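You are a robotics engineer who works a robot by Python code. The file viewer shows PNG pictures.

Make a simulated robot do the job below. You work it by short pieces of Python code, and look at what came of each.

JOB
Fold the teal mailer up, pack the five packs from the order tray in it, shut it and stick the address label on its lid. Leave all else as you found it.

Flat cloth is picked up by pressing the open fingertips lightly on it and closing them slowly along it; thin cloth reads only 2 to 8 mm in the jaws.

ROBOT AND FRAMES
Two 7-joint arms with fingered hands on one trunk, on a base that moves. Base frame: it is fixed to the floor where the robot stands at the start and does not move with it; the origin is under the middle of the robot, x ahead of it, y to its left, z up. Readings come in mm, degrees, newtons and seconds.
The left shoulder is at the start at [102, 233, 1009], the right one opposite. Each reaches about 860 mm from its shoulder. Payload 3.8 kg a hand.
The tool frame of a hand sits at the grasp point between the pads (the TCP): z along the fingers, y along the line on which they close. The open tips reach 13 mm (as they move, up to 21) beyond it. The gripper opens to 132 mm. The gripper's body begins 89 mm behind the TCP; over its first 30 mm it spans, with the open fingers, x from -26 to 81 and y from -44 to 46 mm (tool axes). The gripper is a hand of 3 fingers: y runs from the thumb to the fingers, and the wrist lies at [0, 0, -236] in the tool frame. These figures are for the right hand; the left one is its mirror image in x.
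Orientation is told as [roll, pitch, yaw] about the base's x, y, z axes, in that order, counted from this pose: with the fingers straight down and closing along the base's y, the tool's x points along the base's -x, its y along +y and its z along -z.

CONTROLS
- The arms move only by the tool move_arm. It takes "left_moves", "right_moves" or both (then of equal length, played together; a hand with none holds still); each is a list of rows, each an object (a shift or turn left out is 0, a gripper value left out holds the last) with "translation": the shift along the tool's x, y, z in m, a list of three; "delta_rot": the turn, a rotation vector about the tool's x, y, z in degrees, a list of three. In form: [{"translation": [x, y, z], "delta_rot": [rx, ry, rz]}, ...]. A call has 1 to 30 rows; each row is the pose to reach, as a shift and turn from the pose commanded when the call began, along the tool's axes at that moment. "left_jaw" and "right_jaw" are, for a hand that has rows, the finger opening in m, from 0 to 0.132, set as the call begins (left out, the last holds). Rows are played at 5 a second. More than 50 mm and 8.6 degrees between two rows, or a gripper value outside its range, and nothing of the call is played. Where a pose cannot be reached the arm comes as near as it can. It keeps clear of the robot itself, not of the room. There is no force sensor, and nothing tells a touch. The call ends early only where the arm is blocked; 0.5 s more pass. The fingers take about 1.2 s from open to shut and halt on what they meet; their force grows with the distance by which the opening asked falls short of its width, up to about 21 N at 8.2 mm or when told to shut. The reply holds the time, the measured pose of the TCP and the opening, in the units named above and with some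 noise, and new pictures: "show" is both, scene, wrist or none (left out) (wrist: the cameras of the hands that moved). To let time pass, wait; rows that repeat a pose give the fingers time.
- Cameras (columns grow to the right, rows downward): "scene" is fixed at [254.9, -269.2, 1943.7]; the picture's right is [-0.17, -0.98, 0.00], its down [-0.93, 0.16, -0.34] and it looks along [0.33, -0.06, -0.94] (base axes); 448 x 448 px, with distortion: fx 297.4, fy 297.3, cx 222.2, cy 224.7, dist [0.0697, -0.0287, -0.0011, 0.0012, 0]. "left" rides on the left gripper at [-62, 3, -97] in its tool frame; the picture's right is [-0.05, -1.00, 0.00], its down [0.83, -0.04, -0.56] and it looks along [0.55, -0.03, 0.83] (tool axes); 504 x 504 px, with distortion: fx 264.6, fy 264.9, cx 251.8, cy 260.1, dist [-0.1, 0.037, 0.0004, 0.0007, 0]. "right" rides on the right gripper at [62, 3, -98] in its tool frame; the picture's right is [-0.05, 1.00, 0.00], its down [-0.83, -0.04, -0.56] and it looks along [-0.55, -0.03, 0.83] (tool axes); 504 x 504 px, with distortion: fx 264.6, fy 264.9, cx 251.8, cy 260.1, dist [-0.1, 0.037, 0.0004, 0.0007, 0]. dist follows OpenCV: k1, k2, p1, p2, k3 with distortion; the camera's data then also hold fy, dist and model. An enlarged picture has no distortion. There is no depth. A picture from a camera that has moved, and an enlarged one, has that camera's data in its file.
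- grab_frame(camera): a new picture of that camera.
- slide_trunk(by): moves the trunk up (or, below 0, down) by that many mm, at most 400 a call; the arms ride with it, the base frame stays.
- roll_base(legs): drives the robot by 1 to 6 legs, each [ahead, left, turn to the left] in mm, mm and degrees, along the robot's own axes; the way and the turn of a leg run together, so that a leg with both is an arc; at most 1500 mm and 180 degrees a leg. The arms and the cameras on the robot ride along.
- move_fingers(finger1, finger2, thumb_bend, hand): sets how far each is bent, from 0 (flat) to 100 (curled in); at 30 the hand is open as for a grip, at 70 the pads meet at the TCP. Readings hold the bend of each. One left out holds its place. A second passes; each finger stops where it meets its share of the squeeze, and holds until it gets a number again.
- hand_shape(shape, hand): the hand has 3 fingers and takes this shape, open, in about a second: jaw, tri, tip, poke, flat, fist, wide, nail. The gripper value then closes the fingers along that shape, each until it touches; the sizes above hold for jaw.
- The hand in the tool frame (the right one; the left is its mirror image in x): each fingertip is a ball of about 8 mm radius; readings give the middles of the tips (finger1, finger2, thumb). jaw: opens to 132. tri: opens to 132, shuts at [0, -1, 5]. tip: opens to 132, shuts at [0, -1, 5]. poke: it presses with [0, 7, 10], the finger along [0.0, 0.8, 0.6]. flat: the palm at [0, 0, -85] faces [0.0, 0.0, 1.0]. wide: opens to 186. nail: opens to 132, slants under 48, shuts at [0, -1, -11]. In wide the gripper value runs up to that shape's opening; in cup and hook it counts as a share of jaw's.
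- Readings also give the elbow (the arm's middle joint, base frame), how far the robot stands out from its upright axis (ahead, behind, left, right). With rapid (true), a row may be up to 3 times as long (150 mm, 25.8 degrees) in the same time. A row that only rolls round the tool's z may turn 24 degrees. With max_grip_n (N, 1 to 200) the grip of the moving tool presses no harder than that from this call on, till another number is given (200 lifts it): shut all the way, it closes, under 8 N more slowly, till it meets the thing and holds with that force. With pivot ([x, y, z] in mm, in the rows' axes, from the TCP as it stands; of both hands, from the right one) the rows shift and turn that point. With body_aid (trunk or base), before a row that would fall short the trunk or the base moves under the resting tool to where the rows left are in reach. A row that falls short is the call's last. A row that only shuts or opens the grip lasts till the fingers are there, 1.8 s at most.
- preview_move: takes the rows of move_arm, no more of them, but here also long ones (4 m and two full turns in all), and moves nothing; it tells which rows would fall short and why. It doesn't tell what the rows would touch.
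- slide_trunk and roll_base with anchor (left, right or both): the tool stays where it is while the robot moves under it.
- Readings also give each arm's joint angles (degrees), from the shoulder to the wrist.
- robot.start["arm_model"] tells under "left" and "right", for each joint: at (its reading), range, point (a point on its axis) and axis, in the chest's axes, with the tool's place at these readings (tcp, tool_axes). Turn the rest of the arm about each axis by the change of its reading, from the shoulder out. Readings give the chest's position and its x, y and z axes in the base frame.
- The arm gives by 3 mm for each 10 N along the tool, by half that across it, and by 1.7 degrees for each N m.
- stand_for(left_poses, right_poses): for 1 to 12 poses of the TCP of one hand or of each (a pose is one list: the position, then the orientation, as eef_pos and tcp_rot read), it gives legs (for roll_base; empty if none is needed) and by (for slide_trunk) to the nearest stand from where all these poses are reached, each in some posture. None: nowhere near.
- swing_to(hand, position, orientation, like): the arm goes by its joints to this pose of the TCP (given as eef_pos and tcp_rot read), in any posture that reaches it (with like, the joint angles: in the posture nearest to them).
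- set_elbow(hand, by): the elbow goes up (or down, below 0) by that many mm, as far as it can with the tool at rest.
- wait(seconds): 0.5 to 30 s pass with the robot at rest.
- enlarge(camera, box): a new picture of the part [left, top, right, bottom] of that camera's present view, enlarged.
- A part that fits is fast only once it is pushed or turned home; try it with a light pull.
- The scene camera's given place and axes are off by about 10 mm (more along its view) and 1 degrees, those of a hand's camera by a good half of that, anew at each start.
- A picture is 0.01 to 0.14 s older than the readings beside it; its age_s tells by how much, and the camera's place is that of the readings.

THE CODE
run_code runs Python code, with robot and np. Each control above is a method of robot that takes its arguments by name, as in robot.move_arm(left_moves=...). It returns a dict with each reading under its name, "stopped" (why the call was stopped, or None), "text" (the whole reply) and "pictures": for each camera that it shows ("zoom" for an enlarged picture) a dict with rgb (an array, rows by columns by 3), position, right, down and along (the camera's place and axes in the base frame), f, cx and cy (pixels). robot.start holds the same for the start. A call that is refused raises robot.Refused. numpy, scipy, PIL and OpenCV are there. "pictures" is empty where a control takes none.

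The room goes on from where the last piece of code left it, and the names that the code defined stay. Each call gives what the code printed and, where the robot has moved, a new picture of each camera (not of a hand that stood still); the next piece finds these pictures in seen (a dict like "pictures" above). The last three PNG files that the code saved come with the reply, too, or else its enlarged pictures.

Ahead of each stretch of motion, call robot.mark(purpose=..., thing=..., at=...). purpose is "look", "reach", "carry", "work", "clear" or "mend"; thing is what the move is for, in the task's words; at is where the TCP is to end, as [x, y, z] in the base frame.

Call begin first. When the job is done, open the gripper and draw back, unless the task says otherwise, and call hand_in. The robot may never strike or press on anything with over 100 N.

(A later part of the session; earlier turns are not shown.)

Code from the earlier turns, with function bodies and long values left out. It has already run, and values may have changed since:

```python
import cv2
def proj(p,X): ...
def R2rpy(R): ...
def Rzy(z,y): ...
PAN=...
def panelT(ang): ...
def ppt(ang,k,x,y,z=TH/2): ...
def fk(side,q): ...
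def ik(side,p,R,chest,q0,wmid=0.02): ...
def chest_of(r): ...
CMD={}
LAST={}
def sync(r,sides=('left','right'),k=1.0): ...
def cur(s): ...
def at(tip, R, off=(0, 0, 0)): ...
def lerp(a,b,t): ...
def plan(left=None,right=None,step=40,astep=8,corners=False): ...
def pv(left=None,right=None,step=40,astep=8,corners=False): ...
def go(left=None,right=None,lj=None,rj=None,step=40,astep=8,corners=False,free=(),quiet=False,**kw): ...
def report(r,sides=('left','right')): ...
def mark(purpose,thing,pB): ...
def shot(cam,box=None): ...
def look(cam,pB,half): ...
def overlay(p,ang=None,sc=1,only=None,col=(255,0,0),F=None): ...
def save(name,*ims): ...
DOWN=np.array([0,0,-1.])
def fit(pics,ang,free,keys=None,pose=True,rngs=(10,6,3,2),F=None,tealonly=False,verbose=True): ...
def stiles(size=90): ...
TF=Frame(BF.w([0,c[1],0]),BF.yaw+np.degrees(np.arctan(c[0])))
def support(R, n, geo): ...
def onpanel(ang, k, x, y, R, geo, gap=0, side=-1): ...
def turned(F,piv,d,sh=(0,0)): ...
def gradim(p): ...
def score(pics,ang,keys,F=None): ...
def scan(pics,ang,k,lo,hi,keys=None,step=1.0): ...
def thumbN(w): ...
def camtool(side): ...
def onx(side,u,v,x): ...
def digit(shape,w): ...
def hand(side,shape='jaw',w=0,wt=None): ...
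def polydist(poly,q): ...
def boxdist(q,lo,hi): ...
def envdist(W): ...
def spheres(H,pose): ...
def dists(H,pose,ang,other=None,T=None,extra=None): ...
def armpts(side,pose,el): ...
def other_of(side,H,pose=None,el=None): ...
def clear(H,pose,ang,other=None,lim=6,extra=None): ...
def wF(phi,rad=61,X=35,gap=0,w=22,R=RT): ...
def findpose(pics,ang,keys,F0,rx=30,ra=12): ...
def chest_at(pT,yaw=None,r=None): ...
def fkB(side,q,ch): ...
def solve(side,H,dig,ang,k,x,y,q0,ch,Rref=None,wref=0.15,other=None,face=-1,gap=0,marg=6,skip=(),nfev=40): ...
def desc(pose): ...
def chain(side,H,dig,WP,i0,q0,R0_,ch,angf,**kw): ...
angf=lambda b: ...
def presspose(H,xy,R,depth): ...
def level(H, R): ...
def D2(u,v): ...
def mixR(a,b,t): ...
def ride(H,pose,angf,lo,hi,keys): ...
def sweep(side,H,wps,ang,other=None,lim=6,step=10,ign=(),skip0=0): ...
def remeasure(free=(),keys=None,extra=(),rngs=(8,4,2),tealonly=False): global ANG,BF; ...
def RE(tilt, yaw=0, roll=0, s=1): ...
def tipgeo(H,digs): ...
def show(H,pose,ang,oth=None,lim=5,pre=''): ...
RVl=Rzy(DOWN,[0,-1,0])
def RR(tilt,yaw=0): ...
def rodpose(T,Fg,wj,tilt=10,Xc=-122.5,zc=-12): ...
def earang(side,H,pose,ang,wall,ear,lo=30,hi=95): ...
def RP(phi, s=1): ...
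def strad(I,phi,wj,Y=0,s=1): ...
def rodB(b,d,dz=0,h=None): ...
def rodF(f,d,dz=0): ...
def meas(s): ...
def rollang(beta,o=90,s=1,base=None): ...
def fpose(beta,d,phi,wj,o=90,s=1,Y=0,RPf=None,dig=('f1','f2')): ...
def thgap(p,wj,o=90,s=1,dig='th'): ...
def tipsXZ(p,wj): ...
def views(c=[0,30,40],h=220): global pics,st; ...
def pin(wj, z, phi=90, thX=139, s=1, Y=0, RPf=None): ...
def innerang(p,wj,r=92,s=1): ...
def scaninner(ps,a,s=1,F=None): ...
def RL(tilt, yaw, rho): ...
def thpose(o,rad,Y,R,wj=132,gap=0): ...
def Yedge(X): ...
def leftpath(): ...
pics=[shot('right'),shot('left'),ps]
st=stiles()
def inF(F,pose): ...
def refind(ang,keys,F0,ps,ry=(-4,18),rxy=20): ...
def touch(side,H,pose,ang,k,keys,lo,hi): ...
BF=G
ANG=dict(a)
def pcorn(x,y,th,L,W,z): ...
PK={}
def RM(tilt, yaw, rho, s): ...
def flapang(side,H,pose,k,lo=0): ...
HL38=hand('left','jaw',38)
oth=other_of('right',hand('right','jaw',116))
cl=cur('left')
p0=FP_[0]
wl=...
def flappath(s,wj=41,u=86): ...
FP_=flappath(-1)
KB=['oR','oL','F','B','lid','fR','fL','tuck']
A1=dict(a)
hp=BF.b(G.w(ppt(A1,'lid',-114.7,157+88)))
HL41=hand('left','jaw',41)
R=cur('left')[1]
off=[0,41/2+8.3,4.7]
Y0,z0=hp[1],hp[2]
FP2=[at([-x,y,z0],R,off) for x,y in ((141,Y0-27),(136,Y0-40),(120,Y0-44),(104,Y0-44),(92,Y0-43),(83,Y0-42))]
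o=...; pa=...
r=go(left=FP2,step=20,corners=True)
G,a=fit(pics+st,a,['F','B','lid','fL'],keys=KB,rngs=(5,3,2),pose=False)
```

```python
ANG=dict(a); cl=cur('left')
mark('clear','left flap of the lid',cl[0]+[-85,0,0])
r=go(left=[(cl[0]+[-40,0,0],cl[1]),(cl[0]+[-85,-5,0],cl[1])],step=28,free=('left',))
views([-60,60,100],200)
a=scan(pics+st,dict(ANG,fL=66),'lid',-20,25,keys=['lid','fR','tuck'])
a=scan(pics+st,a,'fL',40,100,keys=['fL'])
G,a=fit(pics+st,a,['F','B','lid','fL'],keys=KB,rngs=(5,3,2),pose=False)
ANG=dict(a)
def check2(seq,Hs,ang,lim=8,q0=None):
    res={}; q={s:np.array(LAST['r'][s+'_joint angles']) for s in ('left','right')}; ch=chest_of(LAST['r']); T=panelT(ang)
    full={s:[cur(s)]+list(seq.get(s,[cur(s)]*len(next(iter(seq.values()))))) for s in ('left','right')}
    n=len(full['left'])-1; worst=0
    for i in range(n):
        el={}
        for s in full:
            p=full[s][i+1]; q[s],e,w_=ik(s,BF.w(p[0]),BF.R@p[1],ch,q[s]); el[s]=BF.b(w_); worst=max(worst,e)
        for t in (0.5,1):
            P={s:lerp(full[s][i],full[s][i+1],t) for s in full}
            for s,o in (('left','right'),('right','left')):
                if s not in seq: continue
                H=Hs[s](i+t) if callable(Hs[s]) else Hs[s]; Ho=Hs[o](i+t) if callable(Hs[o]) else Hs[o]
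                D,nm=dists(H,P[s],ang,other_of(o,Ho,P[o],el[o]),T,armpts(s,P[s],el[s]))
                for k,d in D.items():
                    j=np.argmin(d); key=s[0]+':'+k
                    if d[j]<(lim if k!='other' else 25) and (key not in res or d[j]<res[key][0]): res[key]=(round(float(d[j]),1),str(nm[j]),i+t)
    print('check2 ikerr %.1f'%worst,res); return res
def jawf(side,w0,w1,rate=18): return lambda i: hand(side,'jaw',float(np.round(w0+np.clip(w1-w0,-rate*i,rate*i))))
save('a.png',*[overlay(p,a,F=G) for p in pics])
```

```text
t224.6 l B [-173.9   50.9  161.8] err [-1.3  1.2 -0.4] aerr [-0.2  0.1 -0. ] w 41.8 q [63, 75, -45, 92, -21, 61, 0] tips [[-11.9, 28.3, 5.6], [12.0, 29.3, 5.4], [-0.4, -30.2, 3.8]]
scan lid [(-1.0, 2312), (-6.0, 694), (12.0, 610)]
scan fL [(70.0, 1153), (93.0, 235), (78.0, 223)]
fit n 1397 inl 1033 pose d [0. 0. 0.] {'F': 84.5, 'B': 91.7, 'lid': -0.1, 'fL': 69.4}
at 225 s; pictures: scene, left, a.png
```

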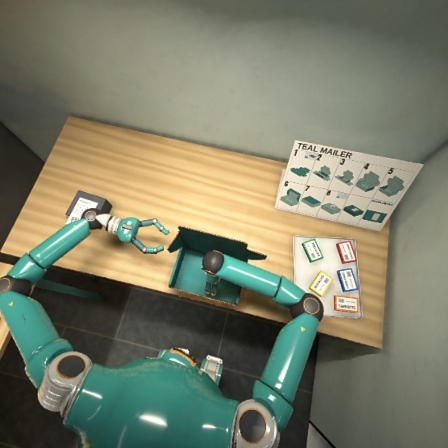

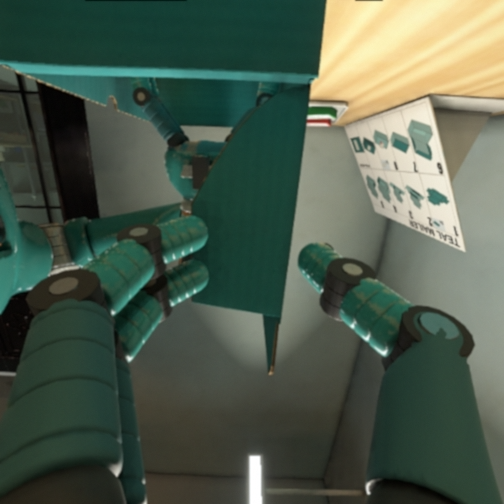

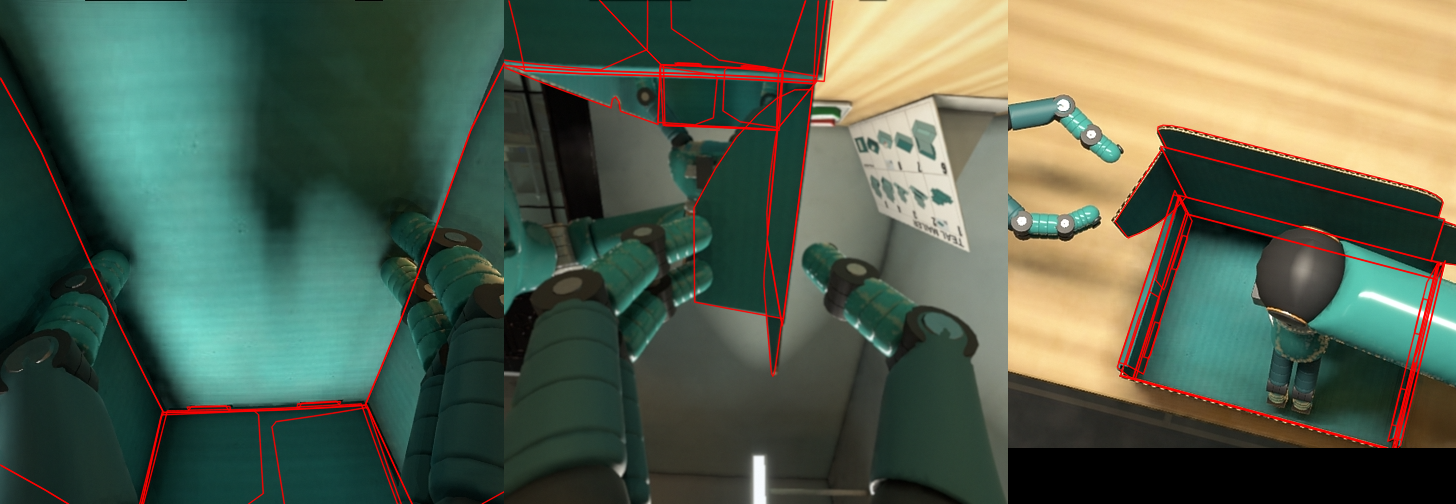

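```python
G,a=fit(pics+st,a,['F','B','lid','fL'],keys=KB+['iL','iR'],rngs=(5,3,2)); BF=G; ANG=dict(a)
cl=cur('left'); cr=cur('right'); FR_=flappath(1); RH=FR_[0][1]
wr=[(cr[0]+[0,-2,30],cr[1]),(np.array([28,-6,100.]),cr[1]),(np.array([120,-30,125.]),mixR(cr[1],RH,0.25)),(np.array([215,-5,150.]),mixR(cr[1],RH,0.7)),(np.array([228,70,160.]),mixR(cr[1],RH,0.95)),FR_[0],FR_[1]]
PLp=(np.array([-18.,-3,7.]),RVl)
wl=[(np.array([-178,-20,150.]),mixR(cl[1],RVl,0.1)),(np.array([-150,-62,135.]),mixR(cl[1],RVl,0.35)),(np.array([-80,-60,122.]),mixR(cl[1],RVl,0.7)),(np.array([-28,-22,108.]),mixR(cl[1],RVl,0.95)),(np.array([-18,-4,92.]),RVl),(np.array([-18,-3,22.]),RVl),(np.array([-18,-3,12.]),RVl),PLp]
seq=plan(wl,wr,40,8.4); print(len(seq['left']))
seq['left']+=[PLp]; seq['right']+=[FR_[1]]
_=check2(seq,{'left':jawf('left',41,106,10),'right':jawf('right',116,41,10)},ANG)
_=pv(left=wl,right=wr+FR_[2:])
```

```text
fit n 1780 inl 1440 pose d [ 0.1 -0.4  0.3] {'F': 84.6, 'B': 92.0, 'lid': -0.5, 'fL': 68.4}
15
check2 ikerr 0.0 {'r:B': (6.5, 'th2', 0.5), 'r:lid': (7.1, 'th1', 0.5), 'l:fL': (5.2, 'th1', 7), 'l:base': (-7.6, 'f1T', 16), 'l:table': (-6.1, 'f1N', 15), 'r:fR': (6.8, 'f21', 16)}
18 rows: every row is in reach
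left fingertips at the last pose, as now bent (base frame): [[449.0, -217.0, 803.0], [438.0, -239.0, 803.0], [496.0, -253.0, 804.0]]
right fingertips at the last pose, as now bent (base frame): [[424.0, -333.0, 953.0], [427.0, -328.0, 977.0], [545.0, -389.0, 965.0]]
at 225 s; pictures: scene
```

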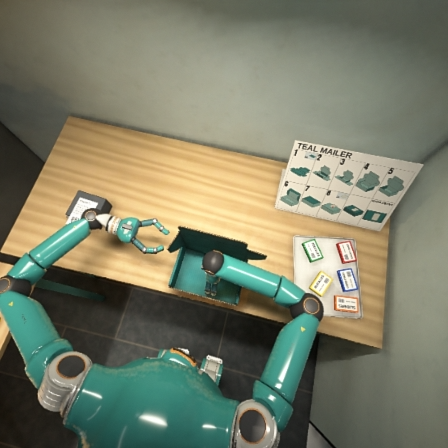

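```python
wl=[(np.array([-178,-25,150.]),mixR(cl[1],RVl,0.1)),(np.array([-150,-72,135.]),mixR(cl[1],RVl,0.35)),(np.array([-75,-70,122.]),mixR(cl[1],RVl,0.7)),(np.array([-26,-24,110.]),mixR(cl[1],RVl,0.95)),(np.array([-18,-4,94.]),RVl),(np.array([-18,-3,24.]),RVl)]
seq=plan(wl,wr[:-1],40,8.4)
seq['left']+=[(np.array([-18,-3,13.]),RVl),PLp]; seq['right']+=[lerp(FR_[0],FR_[1],0.5),FR_[1]]
res=check2(seq,{'left':jawf('left',41,106,10),'right':jawf('right',116,41,10)},ANG)
mark('reach','right flap of the lid; the left hand holds the base',FR_[1][0])
r=go(left=seq['left'],right=seq['right'],lj=106,rj=41,step=50,astep=8.59,corners=True,free=('right',))
views([40,60,100],200)
G,a=fit(pics+st,ANG,['F','B','lid','fL'],keys=KB+['iL','iR'],rngs=(5,3,2)); BF=G; ANG=dict(a)
save('a.png',*[overlay(p,a,F=G) for p in pics])
```

```text
check2 ikerr 0.0 {'r:B': (6.6, 'th2', 0.5), 'r:lid': (7.1, 'th1', 0.5), 'l:base': (-7.6, 'f1T', 15), 'l:table': (-6.1, 'f1N', 15), 'r:fR': (6.8, 'f21', 15)}
t228.1 l B [-17.3  -1.8  14.5] err [0.7 1.2 7.5] aerr [-0.2 -0.1 -0.2] w 105.7 q [106, 37, -83, 100, -93, 80, 84] tips [[-12.4, 62.3, 5.0], [12.3, 62.1, 4.9], [-0.2, -61.8, 4.3]]
t228.1 r B [166.5 134.8 164.1] err [-1.1 -0.   1.1] aerr [-0.   0.2  0.3] w 40.8 q [60, 51, -12, 69, 128, -84, -165] tips [[11.1, 28.0, 5.3], [-12.9, 29.3, 5.1], [-0.6, -28.6, 3.9]]
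fit n 1775 inl 1395 pose d [ 0.3 -0.2 -0.2] {'F': 85.2, 'B': 90.7, 'lid': 1.5, 'fL': 70.9}
at 228 s; pictures: scene, right, left, a.png
```

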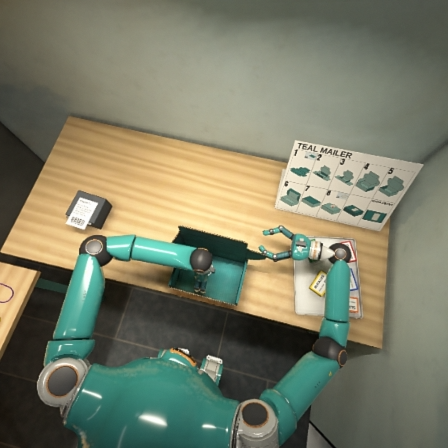

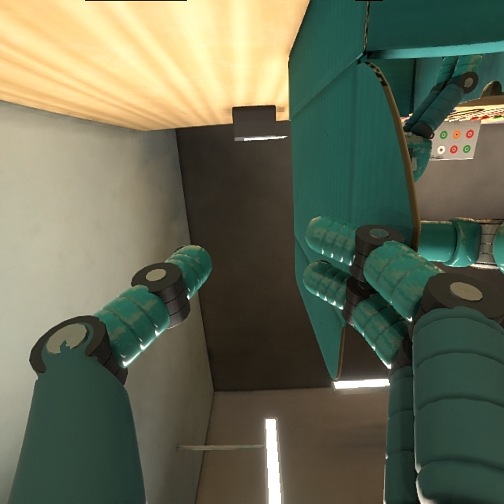

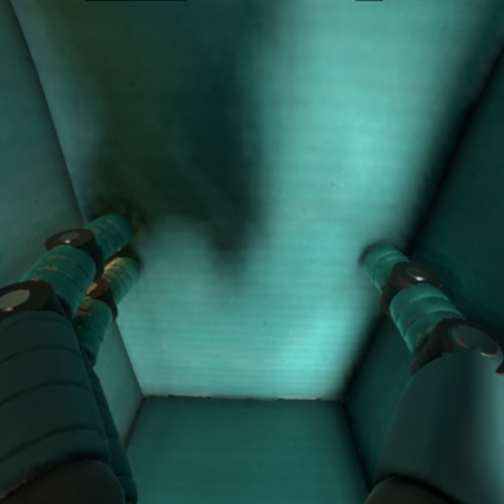

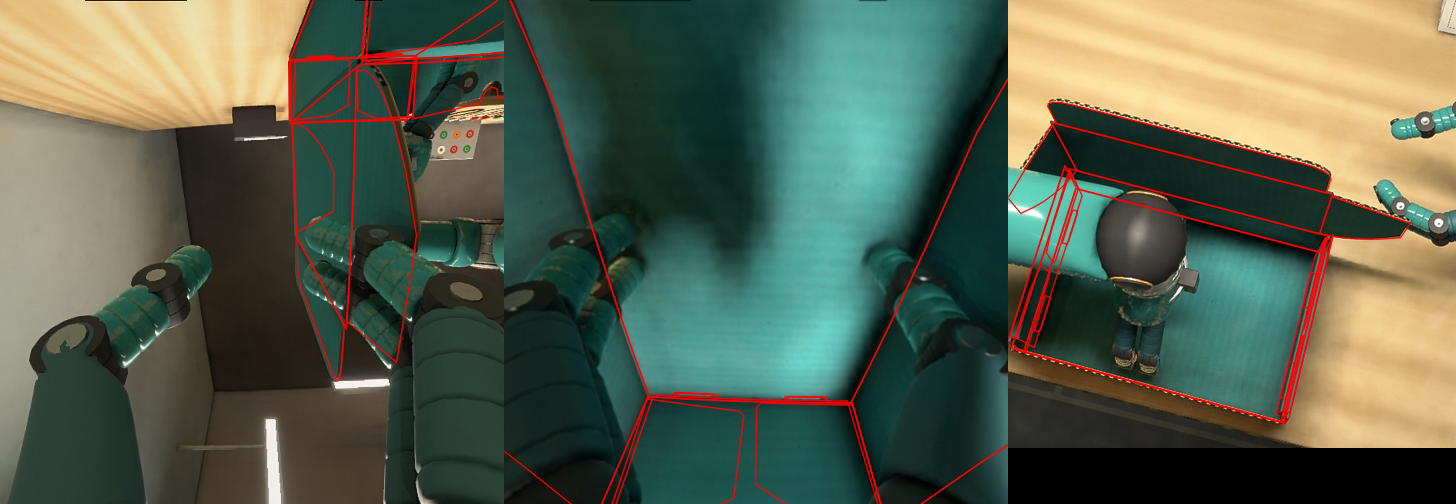

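```python
DISP1=shot('right',[215,85,305,175]); TABR=[look('left',[119,43,5],30),look('left',[119,-43,5],30)]
R=cur('right')[1]; off=[0,41/2+8.3,4.7]; Y0,z0=63,161
FP3=[at([x,y,z0],R,off) for x,y in ((157,Y0+20),(154,Y0-2),(148,Y0-24),(137,Y0-39),(120,Y0-43),(104,Y0-43),(92,Y0-42),(84,Y0-41))]
mark('work','right flap of the lid',FP3[-1][0])
r=go(right=FP3,step=24,corners=True); report(r,['left'])
views([40,60,100],200)
a=scan(pics+st,dict(ANG,fR=130),'lid',-20,25,keys=['lid','fL','tuck'])
a=scan(pics+st,a,'fR',90,160,keys=['fR'])
G,a=fit(pics+st,a,['F','B','lid','fR'],keys=KB,rngs=(5,3,2))
save('a.png',overlay(pics[0],a,F=G),overlay(pics[2],a,F=G),*[cv2.convertScaleAbs(t['rgb'],alpha=1.3) for t in TABR])
```

```text
t230.4 r B [ 89.3  50.6 162.5] err [ 0.9 -0.3  0.5] aerr [0.  0.1 0.2] w 42.8 q [48, 52, -12, 99, 124, -67, -153] tips [[11.7, 29.4, 5.7], [-11.9, 31.5, 5.7], [-0.7, -29.9, 4.0]]
t230.4 l B [-16.6  -2.4  13.8] err [1.7 0.5 6.8] aerr [-0.1 -0.  -0.3] w 106.9 q [106, 37, -83, 100, -93, 80, 84] tips [[-11.8, 61.7, 4.8], [11.8, 60.9, 5.1], [0.1, -62.4, 3.7]]
scan lid [(5.0, 3414), (15.0, 1029), (-1.0, 929)]
scan fR [(135.0, 714), (128.0, 565), (141.0, 402)]
fit n 1516 inl 1256 pose d [ 0.5 -0.2 -0.3] {'F': 86.0, 'B': 90.1, 'lid': 5.5, 'fR': 133.5}
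at 230 s; pictures: scene, right, a.png
```

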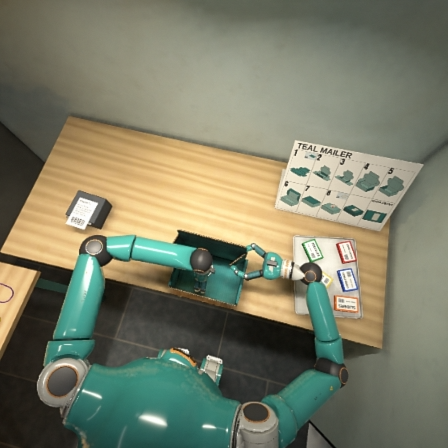

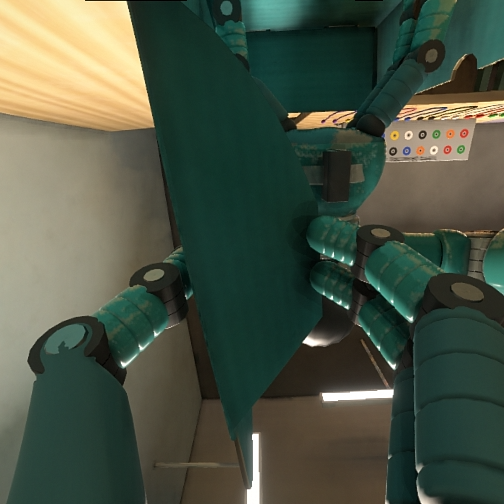

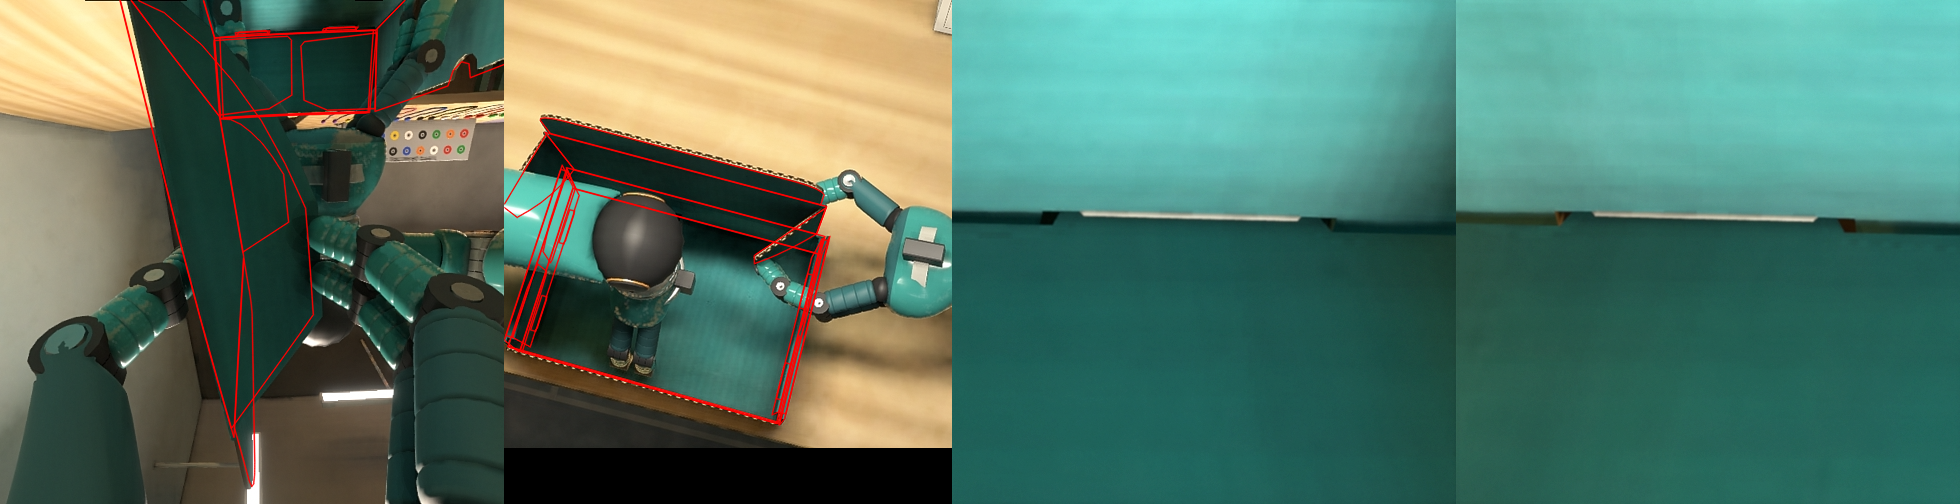

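```python
BF=G; ANG=dict(a)
ch=chest_of(LAST['r'])
for s in ('left','right'):
    pts=fk(s,LAST['r'][s+'_joint angles'])[2]; print(s,[TF.b(ch[1]@p+ch[0]).round().tolist() for p in pts[:2]])
x,y,h=LAST['r']['robot x, y, heading']; print('robot',TF.b([x,y,802]).round(),h,'box',TF.b(BF.O).round(1),BF.yaw-TF.yaw)
def inF(F,pose): return (BF.b(F.w(pose[0])),BF.R.T@F.R@pose[1])
def RY(a): return Rzy(DOWN,[np.cos(np.radians(a)),np.sin(np.radians(a)),0])
def pickpose(n,z=18): x,y,th=PK[n][:3]; return inF(TF,(np.array([x,y,z]),RY(th+90)))
poses=[pickpose(n,z) for n in PK for z in (18,)]+[pickpose('red',70)]+[(np.array([sx*40,5,z]),RP(90)) for sx in(1,-1) for z in(16,130)]
def w6(p): return [float(v) for v in np.r_[BF.w(p[0]),R2rpy(BF.R@p[1])]]
sf_=robot.stand_for(right_poses=[w6(p) for p in poses]); print(sf_['text'])
for st_ in ((-38,-345),(40,-345),(80,-345),(120,-345),(60,-320),(80,-300),(40,-290)):
    c=chest_at(st_); out=[]
    for p in poses:
        q,e,el=ik('right',BF.w(p[0]),BF.R@p[1],c,np.array([85,50,-60,110,80,-90,-10.])); out.append((round(e),int(q[3]),int(TF.b(el)[0])))
    print(st_,out)
```

```text
left [[-214.0, -299.0, 301.0], [-275.0, -272.0, 316.0]]
right [[134.0, -297.0, 301.0], [201.0, -280.0, 301.0]]
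robot [ -41. -347.    0.] -24.1 box [-21.5 100.1   0. ] -1.5580543255623276
legs: [[150.0, -75.0, 0.0]]
by: 0.0
(-38, -345) [(0, 55, 387), (13, 10, 334), (0, 89, 483), (0, 64, 469), (0, 87, 511), (11, 10, 335), (0, 106, 307), (0, 107, 309), (0, 96, 230), (0, 96, 232)]
(40, -345) [(0, 61, 443), (0, 30, 426), (0, 96, 543), (0, 77, 543), (0, 99, 583), (0, 33, 433), (0, 96, 311), (0, 97, 312), (0, 81, 230), (0, 82, 232)]
(80, -345) [(0, 63, 466), (0, 40, 472), (0, 98, 570), (0, 82, 576), (0, 103, 618), (0, 42, 477), (0, 90, 311), (0, 90, 313), (0, 72, 229), (0, 73, 230)]
(120, -345) [(0, 63, 486), (0, 45, 507), (0, 100, 593), (0, 85, 606), (0, 107, 649), (0, 47, 511), (0, 82, 311), (0, 83, 312), (0, 61, 225), (0, 62, 227)]
(60, -320) [(0, 72, 478), (0, 51, 489), (0, 103, 569), (0, 87, 573), (0, 106, 608), (0, 53, 493), (0, 98, 314), (0, 99, 316), (0, 83, 234), (0, 84, 235)]
(80, -300) [(0, 79, 505), (0, 62, 528), (0, 109, 590), (0, 94, 599), (0, 113, 631), (0, 64, 530), (0, 99, 315), (0, 100, 317), (0, 82, 235), (0, 83, 237)]
(40, -290) [(0, 81, 489), (0, 61, 503), (0, 109, 567), (0, 92, 571), (0, 111, 590), (0, 63, 505), (0, 108, 315), (0, 108, 317), (0, 93, 235), (0, 94, 237)]
at 230 s; pictures: scene
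```

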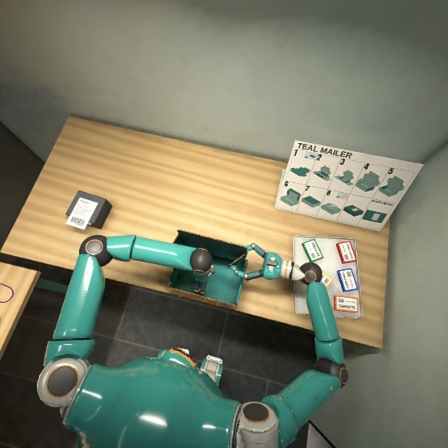

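```python
STEP=np.array([48.,47,0]); dB=BF.R.T@TF.R@STEP
cl=cur('left'); cr=cur('right'); A2=dict(ANG,fR=70,lid=3)
py=pickpose('yellow',105); pre=(py[0]-dB,py[1])
wr=[(cr[0]+[45,0,0],cr[1]),(cr[0]+[92,-5,0],cr[1]),(np.array([260,40,150.]),mixR(cr[1],pre[1],0.35)),pre]
LW=(np.array([-175,-115,165.])-dB,RL(35,35,0))
seqR=[lerp(cr,wr[0],0.5),wr[0],lerp(wr[0],wr[1],0.5),wr[1]]
wl=[(cl[0]+[0,0,25],cl[1]),(np.array([-20,-6,100.]),cl[1]),(np.array([-70,-80,130.]),mixR(cl[1],LW[1],0.3)),LW]
CMDs=dict(CMD); CMD['right']=(BF.w(wr[1][0]),BF.R@wr[1][1]); s2=plan(wl,wr[2:],40,8.4); CMD.update(CMDs)
seq={'left':[cl]*3+s2['left']+[LW],'right':seqR+s2['right']}
res=check2(seq,{'left':jawf('left',106,106),'right':jawf('right',41,41)},A2)
_=pv(left=wl,right=wr)
```

```text
check2 ikerr 33.2 {'l:base': (-7.6, 'f1T', 3), 'l:table': (-6.1, 'f1N', 0.5), 'r:lid': (-5.7, 'thT', 0.5), 'r:fR': (-8.3, 'f22', 1.5)}
19 rows: left hand would fall short: row 12, 13, 14, 15, 16, 17, 18, 19 (row 12: joint 4 at its end (1 is at the shoulder); short by 14.0 mm and 4.0 degrees; the last pose is in reach with the trunk moved by -200.0 mm; with body_aid the robot looks for a place from which the rows are in reach)
left fingertips at the last pose, as now bent (base frame): [[353.0, 5.0, 954.0], [355.0, -8.0, 974.0], [477.0, 19.0, 965.0]]
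right fingertips at the last pose, as now bent (base frame): [[348.0, -571.0, 903.0], [366.0, -587.0, 902.0], [311.0, -619.0, 904.0]]
at 230 s; pictures: scene
```

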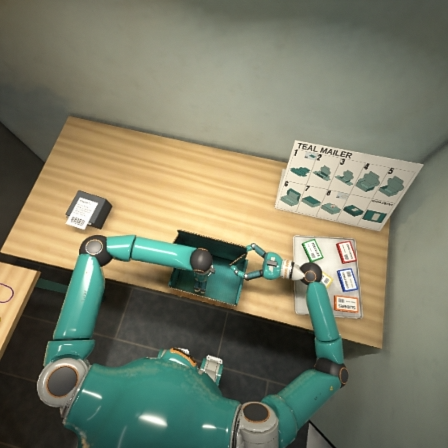

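```python
LW=(np.array([-185,-75,150.])-dB*[1,0.4,0],RL(68,10,0))
wl=[(cl[0]+[0,0,25],cl[1]),(np.array([-20,-6,100.]),cl[1]),(np.array([-75,-80,130.]),mixR(cl[1],LW[1],0.3)),LW]
CMDs=dict(CMD); CMD['right']=(BF.w(wr[1][0]),BF.R@wr[1][1]); s2=plan(wl,wr[2:],40,8.4); CMD.update(CMDs)
seq={'left':[cl]*3+s2['left']+[LW],'right':seqR+s2['right']}
res=check2(seq,{'left':jawf('left',106,106),'right':jawf('right',41,41)},A2)
_=pv(left=wl,right=wr)
if 'every row' in _['text'] and not any(k in res for k in('l:fL','l:F','l:lid','l:other','r:tray')):
    mark('reach','yellow pack in the order tray',py[0])
    r=go(left=seq['left'],right=seq['right'],step=50,astep=8.59,corners=True,free=('left','right'))
    r=robot.roll_base(legs=[[47,-48,0]]); LAST['r']=r; print(r['stopped'],r['robot x, y, heading'],TF.b(r['robot x, y, heading'][:2]+[802]).round())
    sync(r); report(r)
    save('a.png',shot('right')['rgb'],shot('left')['rgb'])
```

```text
check2 ikerr 0.0 {'l:base': (-7.6, 'f1T', 3), 'l:table': (-6.1, 'f1N', 0.5), 'r:lid': (-5.7, 'thT', 0.5), 'r:fR': (-8.3, 'f22', 1.5)}
19 rows: every row is in reach
left fingertips at the last pose, as now bent (base frame): [[424.0, 17.0, 943.0], [418.0, -5.0, 952.0], [541.0, -28.0, 948.0]]
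right fingertips at the last pose, as now bent (base frame): [[348.0, -571.0, 903.0], [366.0, -587.0, 902.0], [311.0, -619.0, 904.0]]
t235.0 l B [-229.9  -92.5  149.7] err [ 1.8  1.8 -0.3] aerr [ 0. -0.  0.] w 104.2 q [97, 102, -66, 136, -66, 64, 63] tips [[-11.8, 61.7, 4.8], [11.8, 60.9, 5.1], [-0.4, -61.7, 4.5]]
t235.0 r B [361.6  32.9 105.9] err [-1.5  0.3  0.9] aerr [-0.1  0.1 -0.1] w 42.0 q [65, 86, -32, 105, 92, -97, -30] tips [[11.7, 29.4, 5.7], [-11.6, 28.5, 4.4], [0.3, -28.4, 4.7]]
None [93.0, -121.2, -24.1] [   7. -294.    0.]
t236.5 l B [-185.2  -42.7  149.4] err [0. 0. 0.] aerr [0. 0. 0.] w 104.2 q [97, 102, -66, 136, -66, 64, 63] tips [[-11.8, 61.7, 4.8], [11.8, 60.9, 5.1], [-0.4, -61.7, 4.5]]
t236.5 r B [408.3  82.2 103.4] err [0. 0. 0.] aerr [0. 0. 0.] w 42.0 q [65, 86, -32, 105, 92, -97, -30] tips [[11.7, 29.4, 5.7], [-11.6, 28.5, 4.4], [0.3, -28.4, 4.7]]
at 236 s; pictures: scene, right, left, a.png
```

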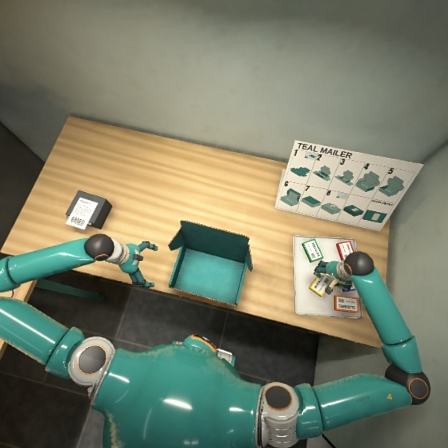

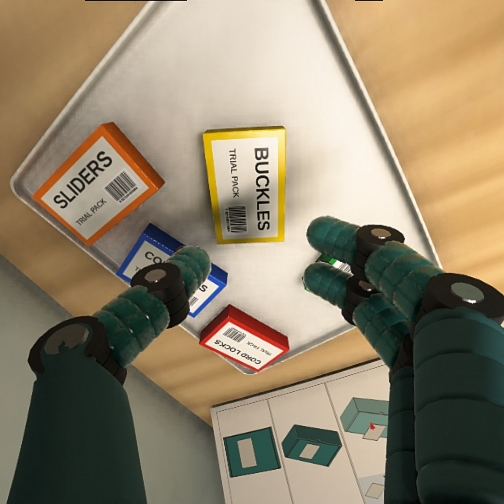

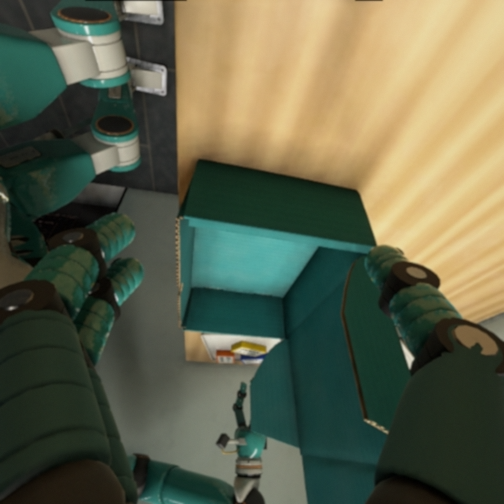

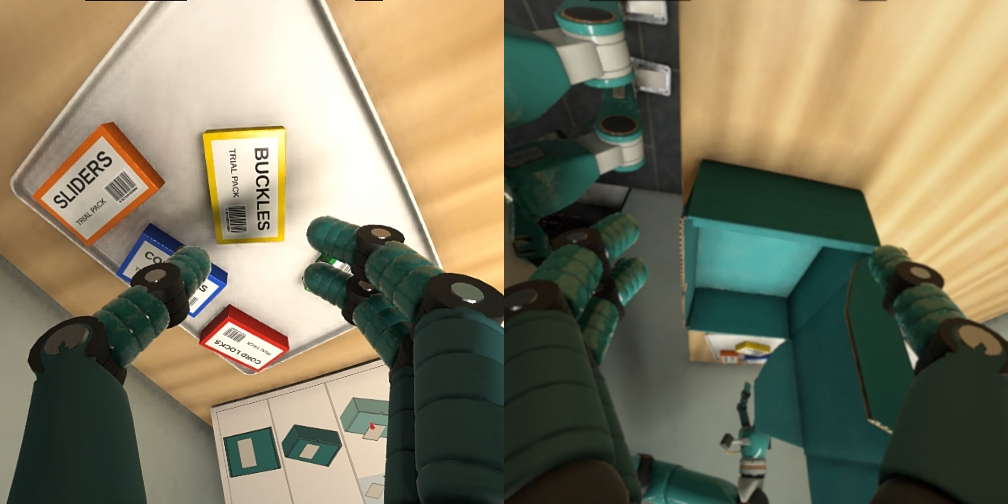

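```python
print('elbow',TF.b(LAST['r']['right_elbow']).round(),LAST['r']['stands out'])
def drawpacks(p,sc=2,PKd=None,z0=3):
    im=cv2.resize(p['rgb'],None,fx=sc,fy=sc,interpolation=cv2.INTER_CUBIC)
    for n,v in (PKd or PK).items():
        for z in (z0,z0+v[5]):
            uv=(proj(p,TF.w(pcorn(*v[:5],z)))+0.5)*sc-0.5
            cv2.polylines(im,[np.round(uv*16).astype(np.int32)],True,(255,0,255) if z>z0 else (0,255,255),1,cv2.LINE_AA,4)
    return im
ZP=[shot('right',[0,100,300,400])]
card=shot('right',[205,370,400,504]) if 0 else shot('right',[210,364,350,504]); card2=shot('right',[290,364,430,504])
save('a.png',drawpacks(ZP[0]),cv2.resize(card['rgb'][::-1,::-1],None,fx=2,fy=2,interpolation=cv2.INTER_CUBIC))
save('b.png',card2['rgb'][::-1,::-1])
```

```text
elbow [537. -88. 304.] [519.0, 280.0, 608.0, 600.0]
at 236 s; pictures: b.png
```

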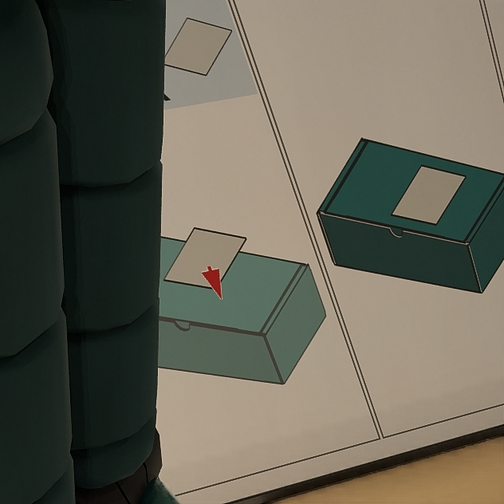

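View /workdir/runs/start0/a.png

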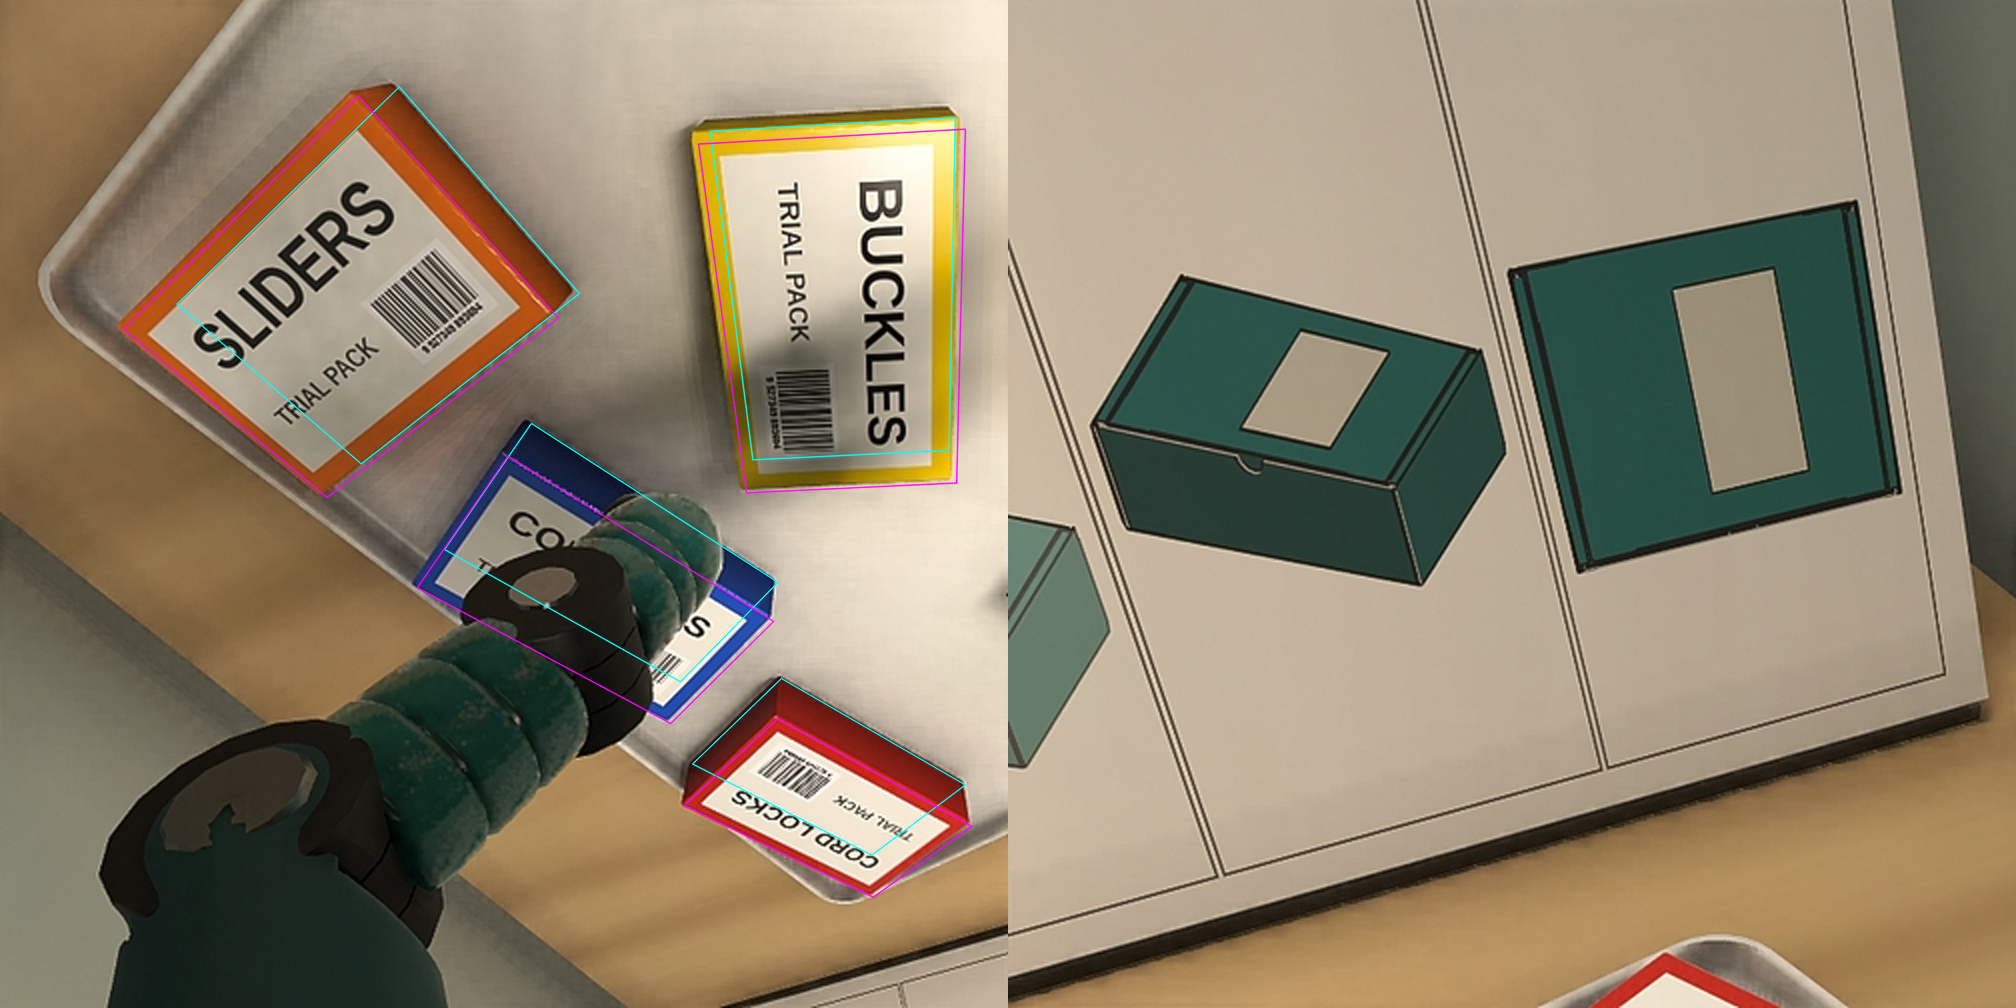

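```python
Hm=cv2.getPerspectiveTransform(np.float32([(1509,270),(1857,201),(1901,492),(1578,573)]),np.float32([(-126.3,82.8),(126.3,82.8),(126.3,-82.8),(-126.3,-82.8)]))
print('label on card',cv2.perspectiveTransform(np.float32([[(1673,290),(1774,268),(1809,470),(1712,494)]]),Hm).round(1))
def remeas(free=('F','B','lid','fL','fR'),cams=('left',),keys=None,c=[0,30,100],h=200,rngs=(6,3,2)):
    global BF,ANG,pics,st
    pics=[shot(k) for k in cams]+[look('scene',c,h)]; st=stiles()
    BF,ANG=fit(pics+st,ANG,list(free),keys=keys or KB+['iL','iR'],rngs=rngs); print('box',TF.b(BF.O).round(1),round(BF.yaw-TF.yaw,1))
ANG.update(fR=70,lid=3); remeas()
HR={w_:hand('right','jaw',w_) for w_ in (50,64,68)}
def packpts(p): 
    g=np.array([[x,y,z] for x in np.linspace(-39.5,39.5,6) for y in(-25.5,0,25.5) for z in(-2,16)]); return g@p[1].T+p[0]
def carrypath(pg,sx,layer):
    zp=18.2+18*layer; RB=RP(90); X=sx*42
    return [(pg[0]+[0,0,22],pg[1]),(pg[0]*[1,1,0]+[-45,-25,88],mixR(pg[1],RB,0.2)),(np.array([200,-36,116.]),mixR(pg[1],RB,0.85)),(np.array([X+45,-36,116.]),RB),(np.array([X+4,-14,108.]),RB),(np.array([X,2,max(zp+22,60)]),RB),(np.array([X,2,zp+5]),RB),(np.array([X,2,zp]),RB)]
def packclear(seq,ang):
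    T=panelT(ang); m={}
    for a_,b_ in zip(seq,seq[1:]):
        for t in (0.33,0.67,1):
            W=packpts(lerp(a_,b_,t))
            for k,(R,t_) in T.items():
                d=polydist(PAN[k][3],(W-t_)@R).min()
                if d<10 and k!='base': m[k]=round(min(m.get(k,99),float(d)),1)
    return m
PK['yellow'][:2]+=[0.4,-1.8]
pg=pickpose('yellow',19); cp=carrypath(pg,-1,0)
seq=plan(right=[pg]+cp,step=45,astep=8.4); res=check2(seq,{'left':hand('left','jaw',104),'right':HR[68]},ANG,lim=12); print(packclear([pg]+cp,ANG))
_=pv(right=[pg]+cp)
save('a.png',*[overlay(p,ANG) for p in pics])
```

```text
label on card [[[-18.   56.2]
  [ 57.1  56.7]
  [ 57.4 -57.1]
  [-18.4 -57.3]]]
fit n 1928 inl 1516 pose d [-0.4 -0.4  0.2] {'F': 85.2, 'B': 84.3, 'lid': 11.1, 'fL': 69.0, 'fR': 70.3}
box [-21.9  99.8   0. ] -1.4
check2 ikerr 0.0 {'r:tray': (-8.8, 'f12', 2), 'r:table': (2.8, 'f1N', 16), 'r:rL': (10.3, 'f11', 16), 'r:iL': (7.8, 'f11', 16), 'r:base': (1.2, 'thN', 16), 'r:eFL': (10.3, 'f11', 16), 'r:eBL': (10.2, 'f21', 16)}
{}
18 rows: every row is in reach
right fingertips at the last pose, as now bent (base frame): [[485.0, -188.0, 817.0], [507.0, -199.0, 817.0], [471.0, -246.0, 818.0]]
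at 236 s; pictures: scene, a.png
```

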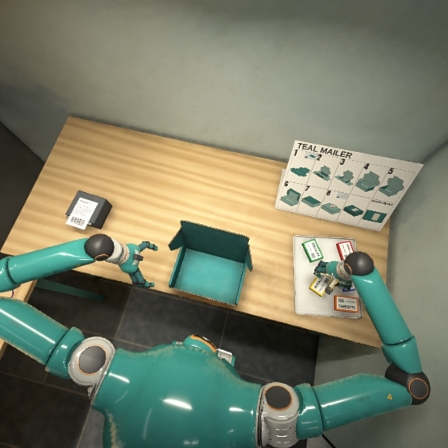

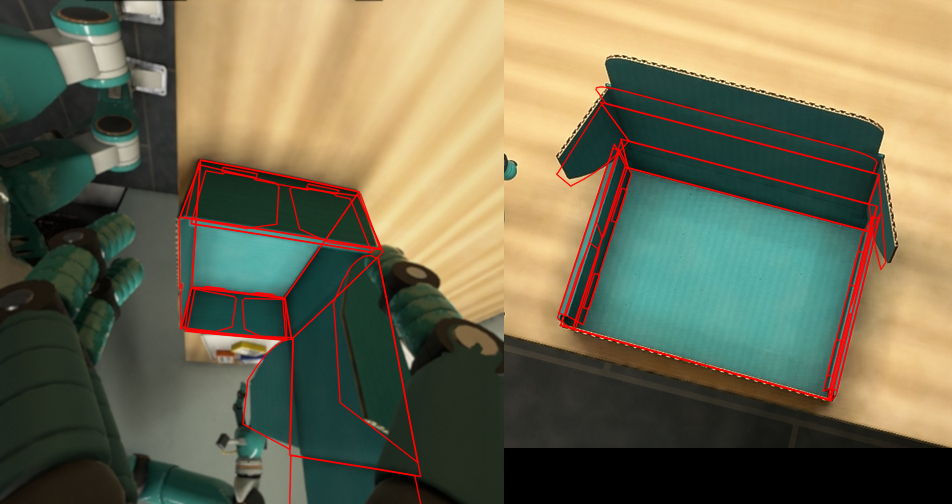

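```python
ANG=scan(pics+st,dict(ANG,B=87),'lid',-12,15,keys=['lid','fL','fR','tuck'])
BF,ANG=fit(pics+st,ANG,['F','B','lid','fL','fR'],keys=KB+['iL','iR'],rngs=(3,2))
pg=pickpose('yellow',19)
mark('reach','yellow pack (BUCKLES)',pg[0])
r=go(right=[(pg[0]+[0,0,50],pg[1]),(pg[0]+[0,0,18],pg[1]),(pg[0]+[0,0,4],pg[1]),pg],rj=68,step=36,corners=True,max_grip_n=12)
def grip(s,w_=0,n=2,**kw):
    return go(**{s:[cur(s)]*n,s[0]+'j':w_},corners=True,**kw)
r=grip('right',0,1)
save('a.png',shot('right')['rgb'],overlay(pics[1],ANG))
```

```text
scan lid [(2.0, 5049), (-6.0, 1553), (-9.0, 1107)]
fit n 2301 inl 1911 pose d [ 0.  0. -0.] {'F': 85.2, 'B': 89.4, 'lid': -1.7, 'fL': 68.0, 'fR': 67.0}
t237.7 r B [410.4  77.8  21.1] err [-0.4 -0.7  2.1] aerr [-0.   0.2  0.1] w 67.0 q [56, 83, -35, 105, 85, -87, -30] tips [[12.0, 41.6, 5.6], [-11.5, 42.1, 5.0], [-0.6, -41.9, 3.7]]
t239.1 r B [410.4  77.8  20.8] err [-0.4 -0.7  1.8] aerr [-0.   0.2  0.1] w 46.9 q [56, 83, -36, 105, 85, -87, -30] tips [[11.9, 31.5, 4.3], [-11.9, 32.3, 4.9], [0.1, -31.8, 4.2]]
at 239 s; pictures: scene, right, a.png
```

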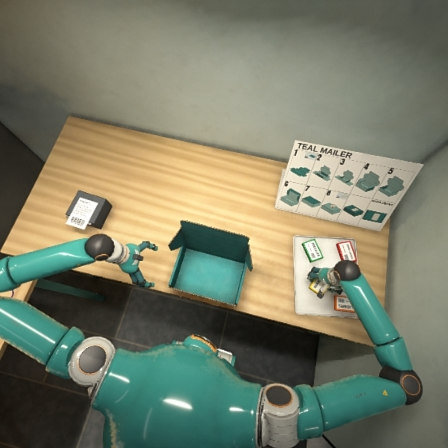

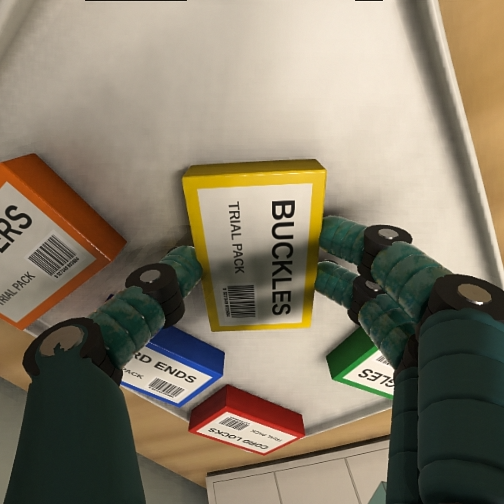

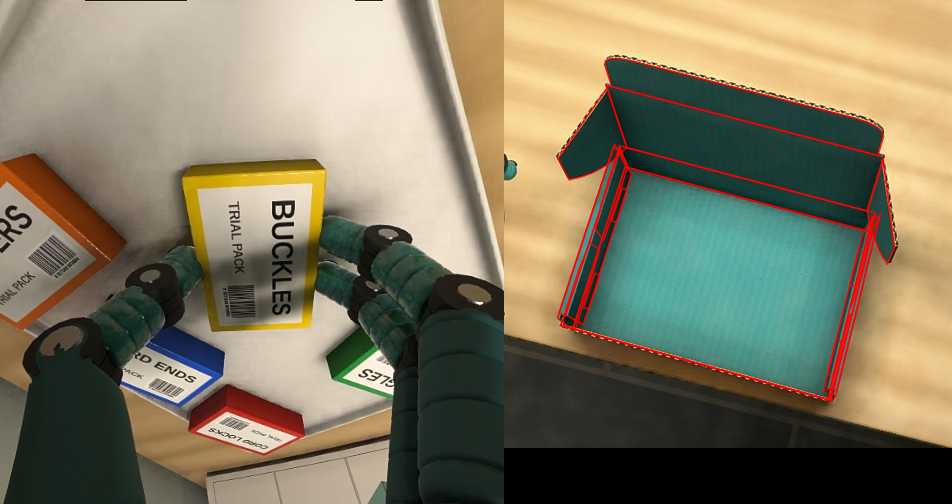

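```python
def place(name,sx,layer,pg):
    cp=carrypath(pg,sx,layer); mark('carry',name,cp[-1][0])
    seq=plan(right=cp[:-2],step=46,astep=8.4)['right']+cp[-2:]
    return go(right=seq,step=50,astep=8.59,corners=True)
r=place('yellow pack (BUCKLES)',-1,0,pg)
save('a.png',shot('right')['rgb'],look('left',[-40,0,60],160)['rgb'])
```

```text
t242.6 r B [-41.4   0.6  21.4] err [ 0.6 -1.4  3.2] aerr [ 0.  -0.   0.2] w 46.5 q [101, 25, -73, 99, 80, -91, 6] tips [[11.9, 31.5, 4.3], [-11.7, 31.9, 5.0], [0.1, -31.8, 4.2]]
at 243 s; pictures: scene, right, a.png
```

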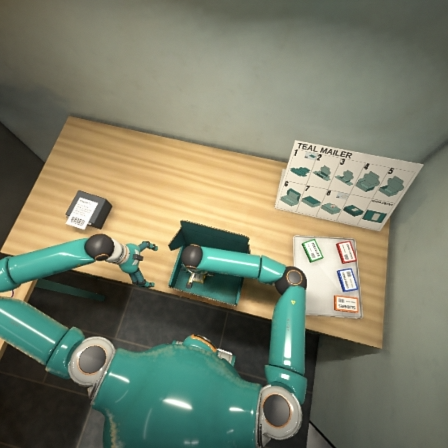

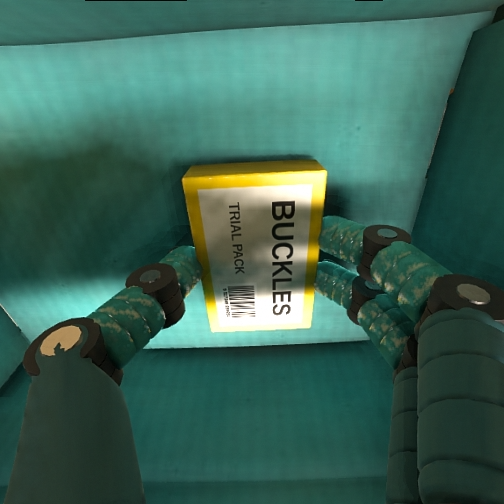

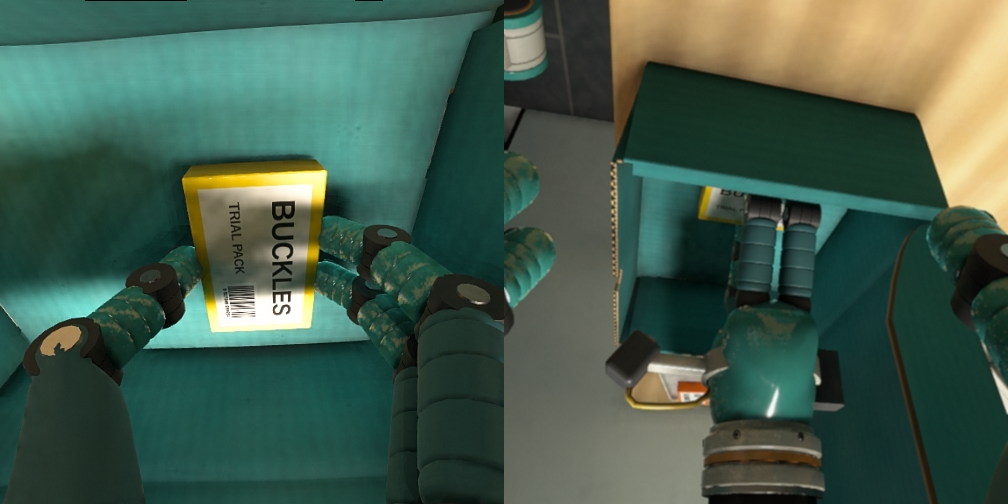

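```python
def backpath(pg,hover=45):
    c=cur('right'); X=c[0][0]; RB=c[1]
    return [(np.array([X,0,max(c[0][2]+25,70)]),RB),(np.array([X+12,-14,104.]),RB),(np.array([X+55,-32,110.]),RB),(np.array([200,-32,110.]),mixR(RB,pg[1],0.15)),(pg[0]*[1,1,0]+[-30,-20,88],mixR(RB,pg[1],0.85)),(pg[0]+[0,0,hover],pg[1])]
def fetch(name,pg,wj=68,hover=45):
    c=cur('right'); bp=backpath(pg,hover); seq=[c]+plan(right=bp,step=47,astep=8.4)['right']
    res=check2({'right':seq},{'left':hand('left','jaw',104),'right':HR[68]},ANG,lim=6)
    mark('reach',name,pg[0])
    return go(right=seq,rj=wj,step=50,astep=8.59,corners=True,free=('right',))
pg=pickpose('green',19)
_=pv(right=backpath(pg)+[pg])
r=fetch('green pack (TOGGLES)',pg); print(TF.b(r['right_elbow']).round())
save('a.png',drawpacks(shot('right'),2),look('scene',[0,0,10],130)['rgb'])
```

```text
17 rows: every row is in reach
right fingertips at the last pose, as now bent (base frame): [[468.0, -636.0, 817.0], [492.0, -634.0, 817.0], [489.0, -698.0, 818.0]]
check2 ikerr 0.0 {'r:base': (1.2, 'thN', 1), 'r:table': (2.8, 'f1N', 1)}
t247.1 r B [357.6 195.   62.9] err [-2.  -2.5 -1.1] aerr [-0.1 -0.1  0.3] w 67.1 q [87, 68, -57, 78, 86, -92, -93] tips [[11.8, 42.7, 4.5], [-12.4, 42.1, 5.4], [-0.5, -42.7, 4.0]]
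[465.  14. 289.]
code158:7: RuntimeWarning: invalid value encountered in cast
  cv2.polylines(im,[np.round(uv*16).astype(np.int32)],True,(255,0,255) if z>z0 else (0,255,255),1,cv2.LINE_AA,4)
at 247 s; pictures: scene, right, a.png
```

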